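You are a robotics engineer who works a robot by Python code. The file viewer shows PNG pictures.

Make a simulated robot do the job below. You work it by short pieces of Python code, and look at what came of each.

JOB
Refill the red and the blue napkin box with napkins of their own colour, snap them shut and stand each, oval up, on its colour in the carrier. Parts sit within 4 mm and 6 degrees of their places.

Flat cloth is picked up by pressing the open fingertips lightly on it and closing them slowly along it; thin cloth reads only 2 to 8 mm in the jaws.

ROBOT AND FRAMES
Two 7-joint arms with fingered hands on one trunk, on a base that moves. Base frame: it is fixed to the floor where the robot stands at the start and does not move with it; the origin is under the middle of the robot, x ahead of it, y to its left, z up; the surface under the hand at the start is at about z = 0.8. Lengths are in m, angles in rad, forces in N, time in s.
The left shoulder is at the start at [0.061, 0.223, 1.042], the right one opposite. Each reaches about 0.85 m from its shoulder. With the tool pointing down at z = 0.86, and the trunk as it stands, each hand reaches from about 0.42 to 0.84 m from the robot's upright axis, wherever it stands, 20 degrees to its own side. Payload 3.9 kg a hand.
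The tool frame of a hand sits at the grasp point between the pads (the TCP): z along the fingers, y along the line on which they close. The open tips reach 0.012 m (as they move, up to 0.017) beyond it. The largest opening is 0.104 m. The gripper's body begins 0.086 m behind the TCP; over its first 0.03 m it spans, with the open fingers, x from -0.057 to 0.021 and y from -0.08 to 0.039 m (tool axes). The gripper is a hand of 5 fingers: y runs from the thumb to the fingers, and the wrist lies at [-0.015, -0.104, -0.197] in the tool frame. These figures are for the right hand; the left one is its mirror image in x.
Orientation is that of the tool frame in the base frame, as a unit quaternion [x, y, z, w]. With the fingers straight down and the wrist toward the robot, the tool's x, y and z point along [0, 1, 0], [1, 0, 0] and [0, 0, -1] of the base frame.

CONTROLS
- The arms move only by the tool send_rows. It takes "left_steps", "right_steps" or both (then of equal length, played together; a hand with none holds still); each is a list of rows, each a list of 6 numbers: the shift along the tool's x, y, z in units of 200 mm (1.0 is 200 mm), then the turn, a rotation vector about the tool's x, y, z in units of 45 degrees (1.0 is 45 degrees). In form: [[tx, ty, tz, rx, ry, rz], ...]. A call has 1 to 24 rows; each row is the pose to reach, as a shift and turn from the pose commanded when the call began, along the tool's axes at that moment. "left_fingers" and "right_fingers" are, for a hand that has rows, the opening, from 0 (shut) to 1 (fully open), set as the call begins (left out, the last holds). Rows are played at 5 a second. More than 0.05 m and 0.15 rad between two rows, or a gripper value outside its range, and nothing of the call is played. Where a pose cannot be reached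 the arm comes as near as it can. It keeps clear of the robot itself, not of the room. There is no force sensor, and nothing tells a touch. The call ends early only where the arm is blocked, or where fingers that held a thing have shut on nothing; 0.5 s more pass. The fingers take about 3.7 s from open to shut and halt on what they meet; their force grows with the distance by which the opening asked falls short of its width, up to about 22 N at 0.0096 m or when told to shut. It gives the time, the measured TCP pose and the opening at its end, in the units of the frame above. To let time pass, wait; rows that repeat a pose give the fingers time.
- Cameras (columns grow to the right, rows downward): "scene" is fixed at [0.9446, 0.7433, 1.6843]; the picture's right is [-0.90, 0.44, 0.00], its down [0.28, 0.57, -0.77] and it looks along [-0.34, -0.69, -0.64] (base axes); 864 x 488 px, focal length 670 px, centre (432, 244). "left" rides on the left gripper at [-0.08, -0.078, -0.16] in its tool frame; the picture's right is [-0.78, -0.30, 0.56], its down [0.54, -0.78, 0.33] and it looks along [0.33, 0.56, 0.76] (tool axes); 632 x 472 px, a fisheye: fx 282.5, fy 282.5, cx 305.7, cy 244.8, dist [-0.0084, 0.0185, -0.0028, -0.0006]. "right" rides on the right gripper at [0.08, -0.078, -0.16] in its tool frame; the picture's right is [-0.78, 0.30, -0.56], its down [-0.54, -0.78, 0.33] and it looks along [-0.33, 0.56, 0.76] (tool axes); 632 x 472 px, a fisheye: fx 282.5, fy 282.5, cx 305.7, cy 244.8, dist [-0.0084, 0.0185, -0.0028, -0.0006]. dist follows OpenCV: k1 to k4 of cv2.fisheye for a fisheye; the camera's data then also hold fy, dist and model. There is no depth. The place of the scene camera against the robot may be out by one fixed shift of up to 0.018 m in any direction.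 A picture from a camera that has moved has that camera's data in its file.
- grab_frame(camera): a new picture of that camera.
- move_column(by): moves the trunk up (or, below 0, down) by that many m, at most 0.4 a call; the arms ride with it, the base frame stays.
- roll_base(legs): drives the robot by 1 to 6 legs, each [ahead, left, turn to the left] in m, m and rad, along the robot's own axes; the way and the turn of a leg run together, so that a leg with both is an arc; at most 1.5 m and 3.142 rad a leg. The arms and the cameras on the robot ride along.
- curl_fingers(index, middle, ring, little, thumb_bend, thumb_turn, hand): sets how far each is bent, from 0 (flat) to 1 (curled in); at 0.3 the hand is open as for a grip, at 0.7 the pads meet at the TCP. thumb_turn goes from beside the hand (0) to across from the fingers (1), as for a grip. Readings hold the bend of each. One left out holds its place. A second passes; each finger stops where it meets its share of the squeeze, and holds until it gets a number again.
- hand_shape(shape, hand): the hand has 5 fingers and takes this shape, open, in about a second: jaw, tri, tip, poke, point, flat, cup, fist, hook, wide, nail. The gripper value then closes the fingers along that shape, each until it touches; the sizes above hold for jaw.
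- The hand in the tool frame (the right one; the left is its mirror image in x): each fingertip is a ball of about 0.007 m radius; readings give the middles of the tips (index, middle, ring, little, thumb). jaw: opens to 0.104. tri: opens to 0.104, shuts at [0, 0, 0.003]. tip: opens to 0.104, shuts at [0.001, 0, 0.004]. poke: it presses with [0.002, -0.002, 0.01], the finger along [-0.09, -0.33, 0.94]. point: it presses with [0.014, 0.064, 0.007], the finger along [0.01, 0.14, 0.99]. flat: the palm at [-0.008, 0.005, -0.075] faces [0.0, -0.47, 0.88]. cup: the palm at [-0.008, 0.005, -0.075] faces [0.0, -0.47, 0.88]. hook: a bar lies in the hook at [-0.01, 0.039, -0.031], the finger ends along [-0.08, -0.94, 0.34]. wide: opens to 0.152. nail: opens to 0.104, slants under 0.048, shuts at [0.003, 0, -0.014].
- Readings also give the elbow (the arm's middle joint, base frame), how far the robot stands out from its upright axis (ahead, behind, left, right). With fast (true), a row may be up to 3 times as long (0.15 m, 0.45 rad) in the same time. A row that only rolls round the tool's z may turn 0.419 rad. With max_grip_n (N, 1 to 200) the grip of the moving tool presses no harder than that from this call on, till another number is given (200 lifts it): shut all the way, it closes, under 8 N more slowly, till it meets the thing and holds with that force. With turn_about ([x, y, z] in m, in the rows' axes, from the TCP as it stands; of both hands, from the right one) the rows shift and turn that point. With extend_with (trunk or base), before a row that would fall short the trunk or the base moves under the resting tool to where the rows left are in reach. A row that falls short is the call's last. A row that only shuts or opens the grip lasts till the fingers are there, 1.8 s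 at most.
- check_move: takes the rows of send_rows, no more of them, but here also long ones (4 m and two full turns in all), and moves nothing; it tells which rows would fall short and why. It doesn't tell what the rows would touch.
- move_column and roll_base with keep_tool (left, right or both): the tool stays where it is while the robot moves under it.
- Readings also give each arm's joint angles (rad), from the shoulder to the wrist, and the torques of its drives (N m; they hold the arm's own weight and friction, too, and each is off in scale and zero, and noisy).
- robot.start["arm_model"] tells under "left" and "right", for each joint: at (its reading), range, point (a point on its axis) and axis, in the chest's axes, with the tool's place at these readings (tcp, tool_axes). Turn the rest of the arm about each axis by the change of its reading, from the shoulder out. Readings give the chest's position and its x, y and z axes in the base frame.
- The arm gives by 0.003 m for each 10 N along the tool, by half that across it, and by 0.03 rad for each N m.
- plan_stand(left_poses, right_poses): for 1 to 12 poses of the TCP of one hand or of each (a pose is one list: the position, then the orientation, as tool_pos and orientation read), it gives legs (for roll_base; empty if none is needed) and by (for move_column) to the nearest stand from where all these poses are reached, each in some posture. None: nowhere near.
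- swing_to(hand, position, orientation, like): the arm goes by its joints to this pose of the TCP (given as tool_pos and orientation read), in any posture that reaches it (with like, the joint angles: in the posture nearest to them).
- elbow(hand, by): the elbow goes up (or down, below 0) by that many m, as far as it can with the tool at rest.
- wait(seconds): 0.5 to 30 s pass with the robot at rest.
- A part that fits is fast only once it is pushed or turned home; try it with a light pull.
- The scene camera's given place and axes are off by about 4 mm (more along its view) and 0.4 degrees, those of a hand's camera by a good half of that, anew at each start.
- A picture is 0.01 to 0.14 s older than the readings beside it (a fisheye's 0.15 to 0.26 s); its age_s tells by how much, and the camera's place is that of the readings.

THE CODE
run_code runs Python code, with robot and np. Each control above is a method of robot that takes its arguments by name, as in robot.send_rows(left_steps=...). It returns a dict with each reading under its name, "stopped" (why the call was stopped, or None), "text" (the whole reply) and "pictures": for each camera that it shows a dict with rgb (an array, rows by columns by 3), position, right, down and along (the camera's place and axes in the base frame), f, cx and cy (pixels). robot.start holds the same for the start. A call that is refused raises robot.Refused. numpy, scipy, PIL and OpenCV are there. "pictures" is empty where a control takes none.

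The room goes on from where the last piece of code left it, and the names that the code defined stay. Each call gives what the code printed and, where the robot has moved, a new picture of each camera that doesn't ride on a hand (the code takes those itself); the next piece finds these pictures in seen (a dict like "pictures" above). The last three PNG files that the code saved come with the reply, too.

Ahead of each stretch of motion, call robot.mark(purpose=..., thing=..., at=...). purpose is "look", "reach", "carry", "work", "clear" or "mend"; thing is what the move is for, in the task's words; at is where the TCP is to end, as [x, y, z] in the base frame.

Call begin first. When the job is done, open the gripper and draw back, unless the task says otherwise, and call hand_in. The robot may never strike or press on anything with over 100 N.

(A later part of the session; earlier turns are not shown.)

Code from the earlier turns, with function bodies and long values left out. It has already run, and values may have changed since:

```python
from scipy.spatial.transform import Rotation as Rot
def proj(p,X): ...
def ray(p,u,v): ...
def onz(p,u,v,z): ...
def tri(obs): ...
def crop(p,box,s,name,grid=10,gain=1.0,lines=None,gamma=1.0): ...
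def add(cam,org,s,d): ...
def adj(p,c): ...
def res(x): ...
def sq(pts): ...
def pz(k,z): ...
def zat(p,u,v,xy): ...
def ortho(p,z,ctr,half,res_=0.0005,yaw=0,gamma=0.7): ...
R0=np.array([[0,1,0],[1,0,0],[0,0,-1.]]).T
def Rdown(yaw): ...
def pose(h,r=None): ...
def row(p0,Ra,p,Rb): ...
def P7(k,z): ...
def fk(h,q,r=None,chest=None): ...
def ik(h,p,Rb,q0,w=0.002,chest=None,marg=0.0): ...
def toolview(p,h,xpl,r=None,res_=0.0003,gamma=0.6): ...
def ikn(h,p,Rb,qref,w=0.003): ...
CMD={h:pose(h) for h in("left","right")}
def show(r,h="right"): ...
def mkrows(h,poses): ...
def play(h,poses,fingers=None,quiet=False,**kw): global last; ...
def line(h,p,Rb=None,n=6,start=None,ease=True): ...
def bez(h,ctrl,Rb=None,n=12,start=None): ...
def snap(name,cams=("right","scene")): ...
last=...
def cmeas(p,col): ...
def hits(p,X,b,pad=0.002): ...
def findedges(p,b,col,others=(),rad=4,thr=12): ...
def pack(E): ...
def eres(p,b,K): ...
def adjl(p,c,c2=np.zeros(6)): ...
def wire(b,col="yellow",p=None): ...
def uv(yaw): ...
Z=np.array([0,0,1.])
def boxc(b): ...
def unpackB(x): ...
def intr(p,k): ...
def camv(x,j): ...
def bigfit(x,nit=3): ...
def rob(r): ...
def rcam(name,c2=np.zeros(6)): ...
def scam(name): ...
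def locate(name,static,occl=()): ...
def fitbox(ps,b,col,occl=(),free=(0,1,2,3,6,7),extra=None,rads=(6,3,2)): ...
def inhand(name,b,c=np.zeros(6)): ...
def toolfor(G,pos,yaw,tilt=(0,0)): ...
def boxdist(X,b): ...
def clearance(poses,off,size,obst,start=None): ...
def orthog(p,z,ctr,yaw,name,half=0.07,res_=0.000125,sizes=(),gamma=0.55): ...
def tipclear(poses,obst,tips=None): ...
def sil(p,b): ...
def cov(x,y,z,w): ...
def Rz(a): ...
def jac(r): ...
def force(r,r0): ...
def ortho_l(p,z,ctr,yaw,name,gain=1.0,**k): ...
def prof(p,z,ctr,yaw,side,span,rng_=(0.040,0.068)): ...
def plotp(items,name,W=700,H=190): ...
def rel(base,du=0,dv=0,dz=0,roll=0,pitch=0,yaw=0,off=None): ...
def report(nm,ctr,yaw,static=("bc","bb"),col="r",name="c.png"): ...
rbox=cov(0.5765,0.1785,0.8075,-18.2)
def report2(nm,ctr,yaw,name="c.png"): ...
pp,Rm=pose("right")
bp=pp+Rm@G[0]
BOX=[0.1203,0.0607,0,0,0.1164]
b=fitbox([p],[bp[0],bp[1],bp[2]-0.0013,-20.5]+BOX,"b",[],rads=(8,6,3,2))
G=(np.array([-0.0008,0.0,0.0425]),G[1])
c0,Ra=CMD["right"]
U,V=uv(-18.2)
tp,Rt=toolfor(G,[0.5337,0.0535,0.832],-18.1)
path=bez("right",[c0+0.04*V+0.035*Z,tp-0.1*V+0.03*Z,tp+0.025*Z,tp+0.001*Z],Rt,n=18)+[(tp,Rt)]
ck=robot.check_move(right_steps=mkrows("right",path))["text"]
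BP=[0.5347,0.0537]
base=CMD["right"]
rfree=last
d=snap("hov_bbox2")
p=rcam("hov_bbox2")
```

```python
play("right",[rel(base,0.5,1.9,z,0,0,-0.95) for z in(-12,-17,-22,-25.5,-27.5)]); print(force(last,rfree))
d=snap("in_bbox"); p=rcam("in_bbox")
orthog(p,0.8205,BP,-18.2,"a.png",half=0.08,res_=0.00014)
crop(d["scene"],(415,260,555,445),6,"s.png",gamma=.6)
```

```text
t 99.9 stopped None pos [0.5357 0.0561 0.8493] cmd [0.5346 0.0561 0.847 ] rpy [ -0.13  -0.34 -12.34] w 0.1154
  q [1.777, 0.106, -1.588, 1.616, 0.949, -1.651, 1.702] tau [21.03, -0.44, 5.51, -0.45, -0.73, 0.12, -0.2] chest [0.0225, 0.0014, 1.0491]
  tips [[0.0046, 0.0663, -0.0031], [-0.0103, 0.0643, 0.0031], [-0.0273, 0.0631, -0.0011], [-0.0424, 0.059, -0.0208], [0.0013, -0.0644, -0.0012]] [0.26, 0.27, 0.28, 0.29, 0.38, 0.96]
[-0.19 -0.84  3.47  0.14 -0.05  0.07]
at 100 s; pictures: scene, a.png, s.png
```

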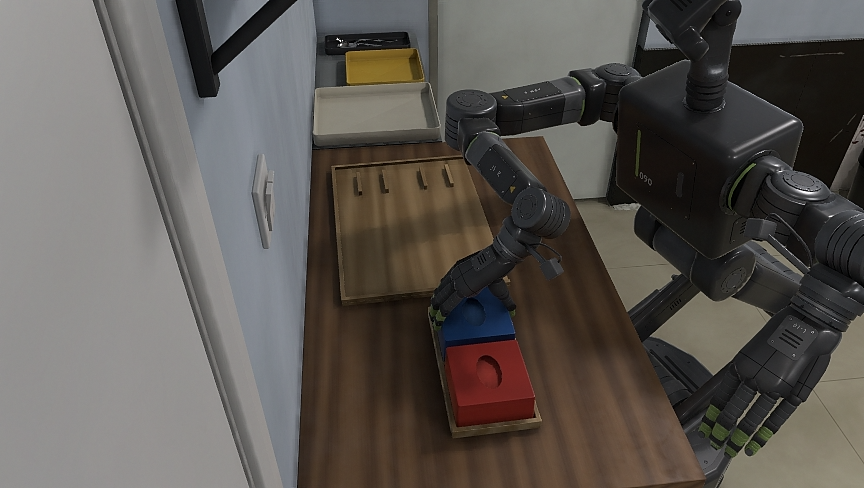

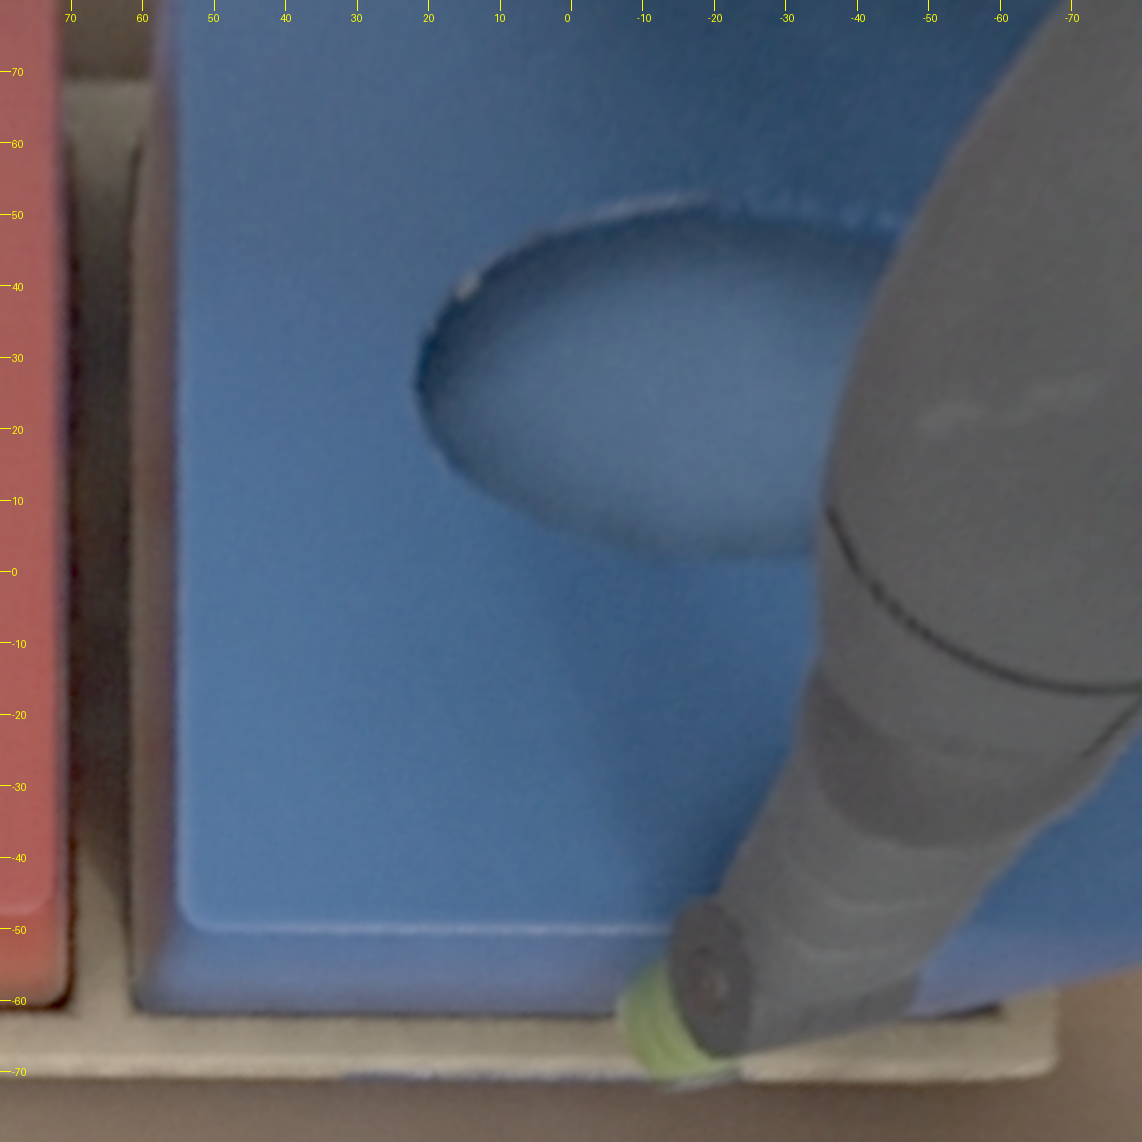

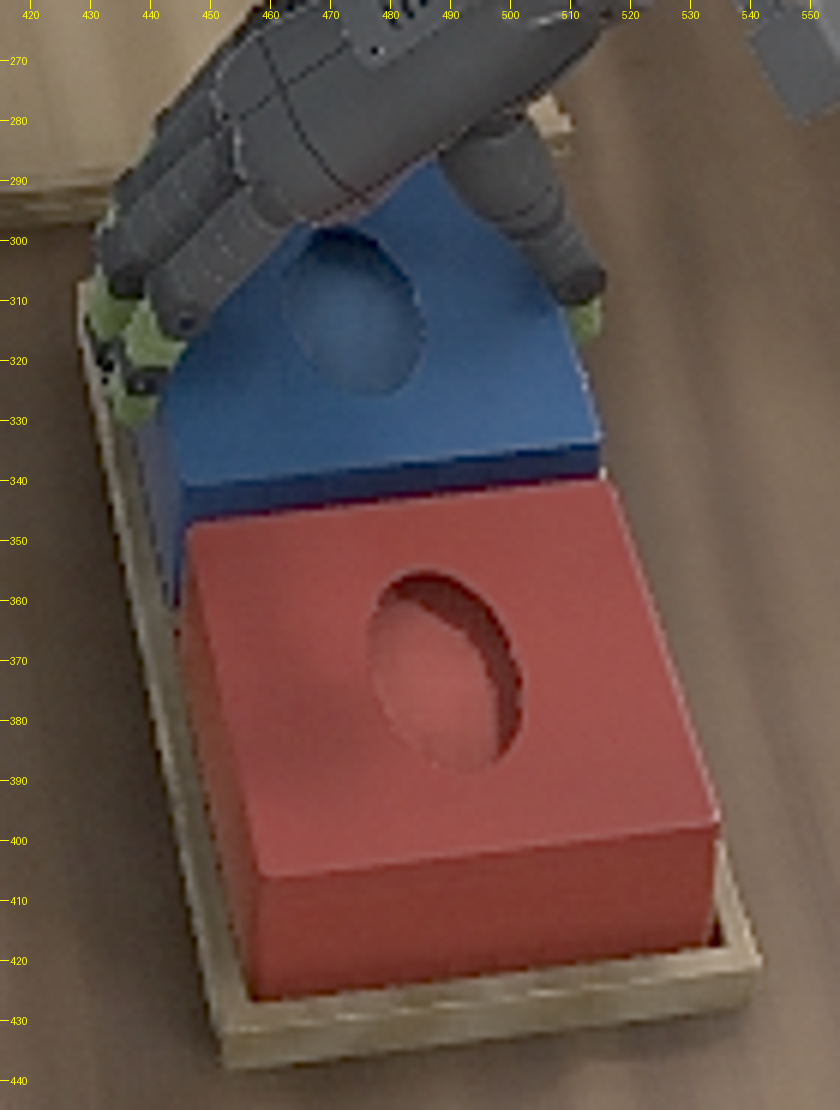

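```python
end=np.array([0.49,-0.12,1.0])
robot.mark(purpose="clear",thing="blue napkin box",at=list(end))
play("right",[CMD["right"]],fingers=0.92,quiet=True)
c0=CMD["right"][0]
path=bez("right",[[c0[0],c0[1],0.90],[c0[0],c0[1],0.97],end],Rdown(-12),n=10)
ck=robot.check_move(right_steps=mkrows("right",path))["text"]; print(ck[:120])
play("right",path,fingers=1.0)
d=snap("final"); p=rcam("final")
bbox=fitbox([p],[0.5347,0.0537,0.8065,-18.2]+BOX,"b",[(rbox,"r")],free=(0,1,3))
orthog(p,0.867,[0.555,0.116],-18.2,"a.png",half=0.16,res_=0.0003)
crop(p,(0,0,632,472),2,"b.png",grid=0,gamma=.7)
crop(d["scene"],(415,270,555,445),6,"s.png",gamma=.6)
```

```text
every row is in reach
right fingertips at the last pose, as now bent (base frame): [[0.567, -0.131, 1.008], [0.564, -0.1
t 104.0 stopped None pos [ 0.4909 -0.1218  1.0017] cmd [ 0.49 -0.12  1.  ] rpy [  0.14   0.18 -11.77] w 0.1517
  q [2.047, 0.644, -1.389, 1.998, 1.288, -1.773, 1.482] tau [20.24, -1.08, 5.67, -1.31, -0.66, 0.1, -0.19] chest [0.023, 0.0008, 1.0495]
  tips [[0.0065, 0.0838, -0.0135], [-0.0107, 0.0824, -0.0128], [-0.0266, 0.0828, -0.0174], [-0.0451, 0.0761, -0.0359], [-0.0003, -0.0832, -0.0151]] [0.14, 0.16, 0.13, 0.01, 0.0, 1.0]
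box [  0.5373   0.0555   0.8065 -18.329    0.1203   0.0607   0.       0.       0.1164] n [81] rms [0.34] sd [0.0002 0.0002 0.2168]
at 104 s; pictures: scene, a.png, b.png, s.png
```

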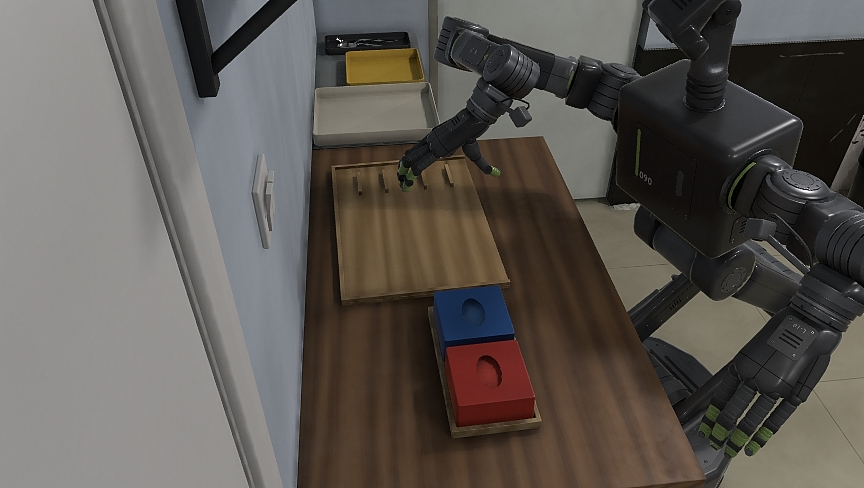

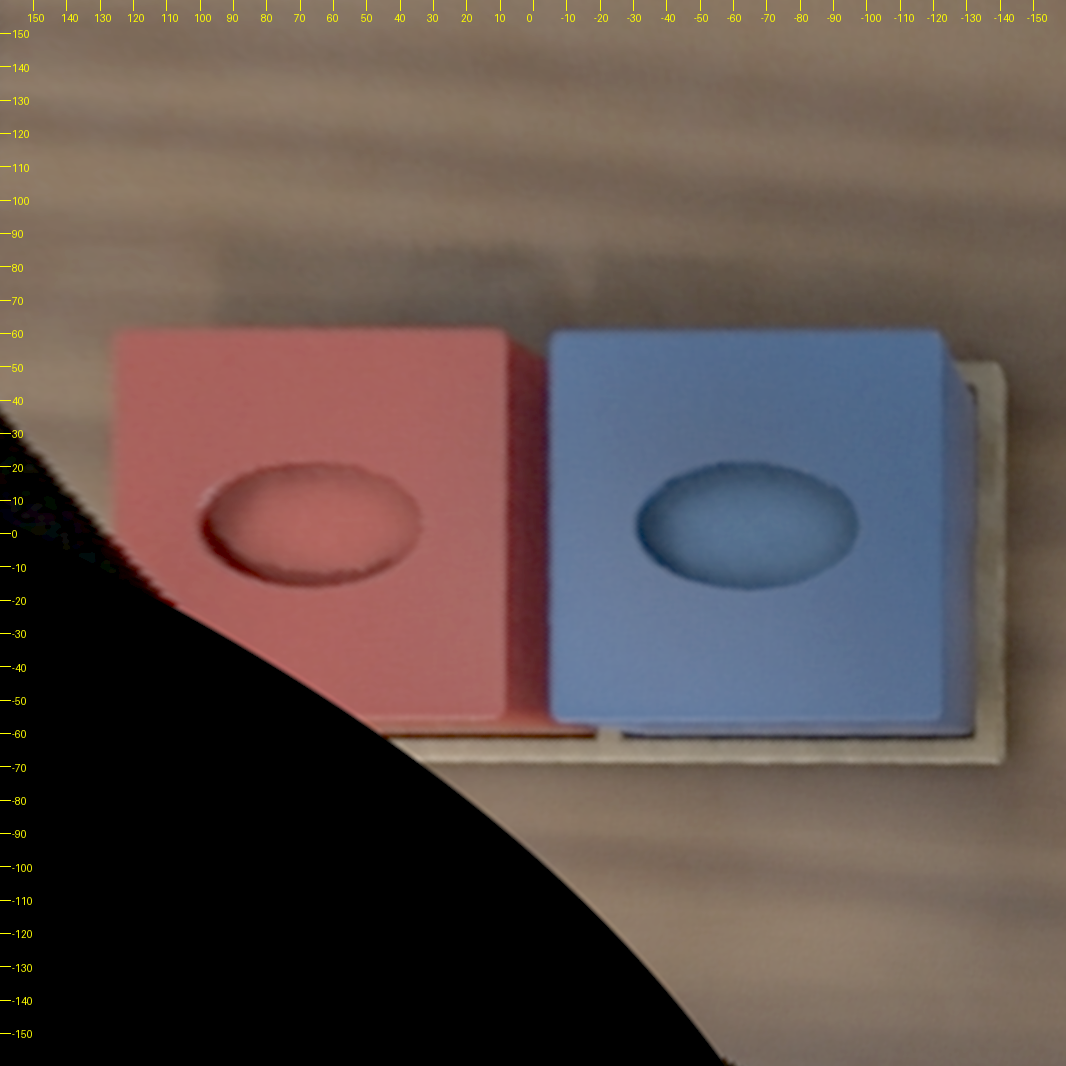

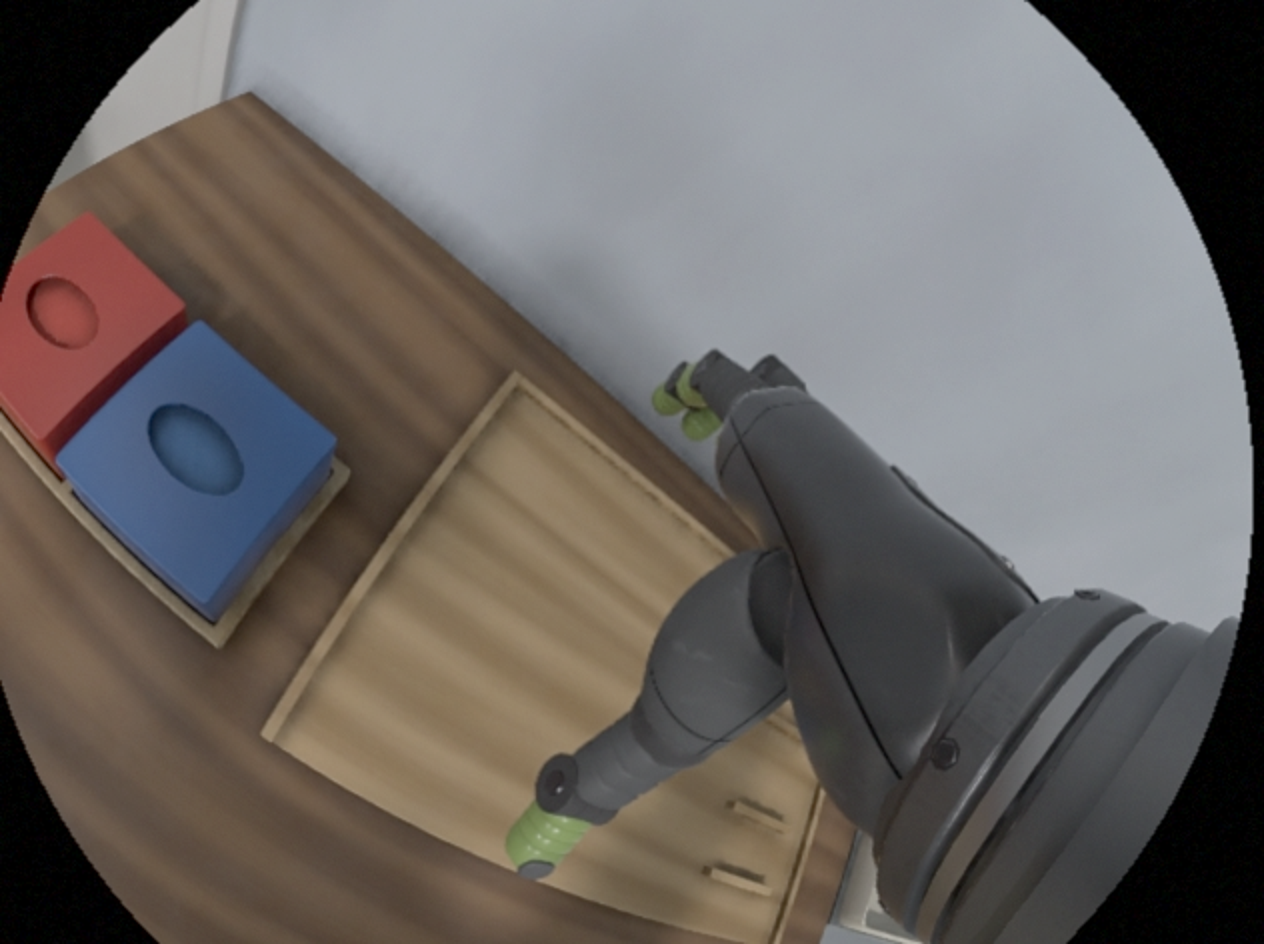

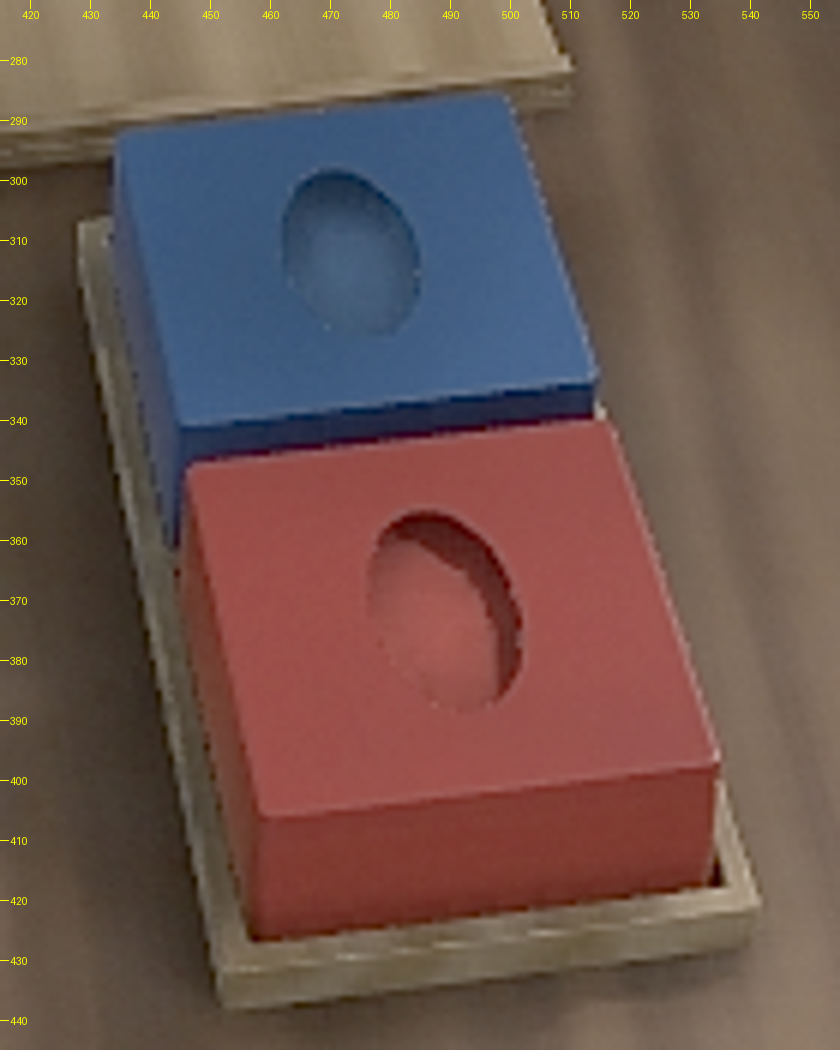

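Request:
hand_in()

```text
Handed in.
```

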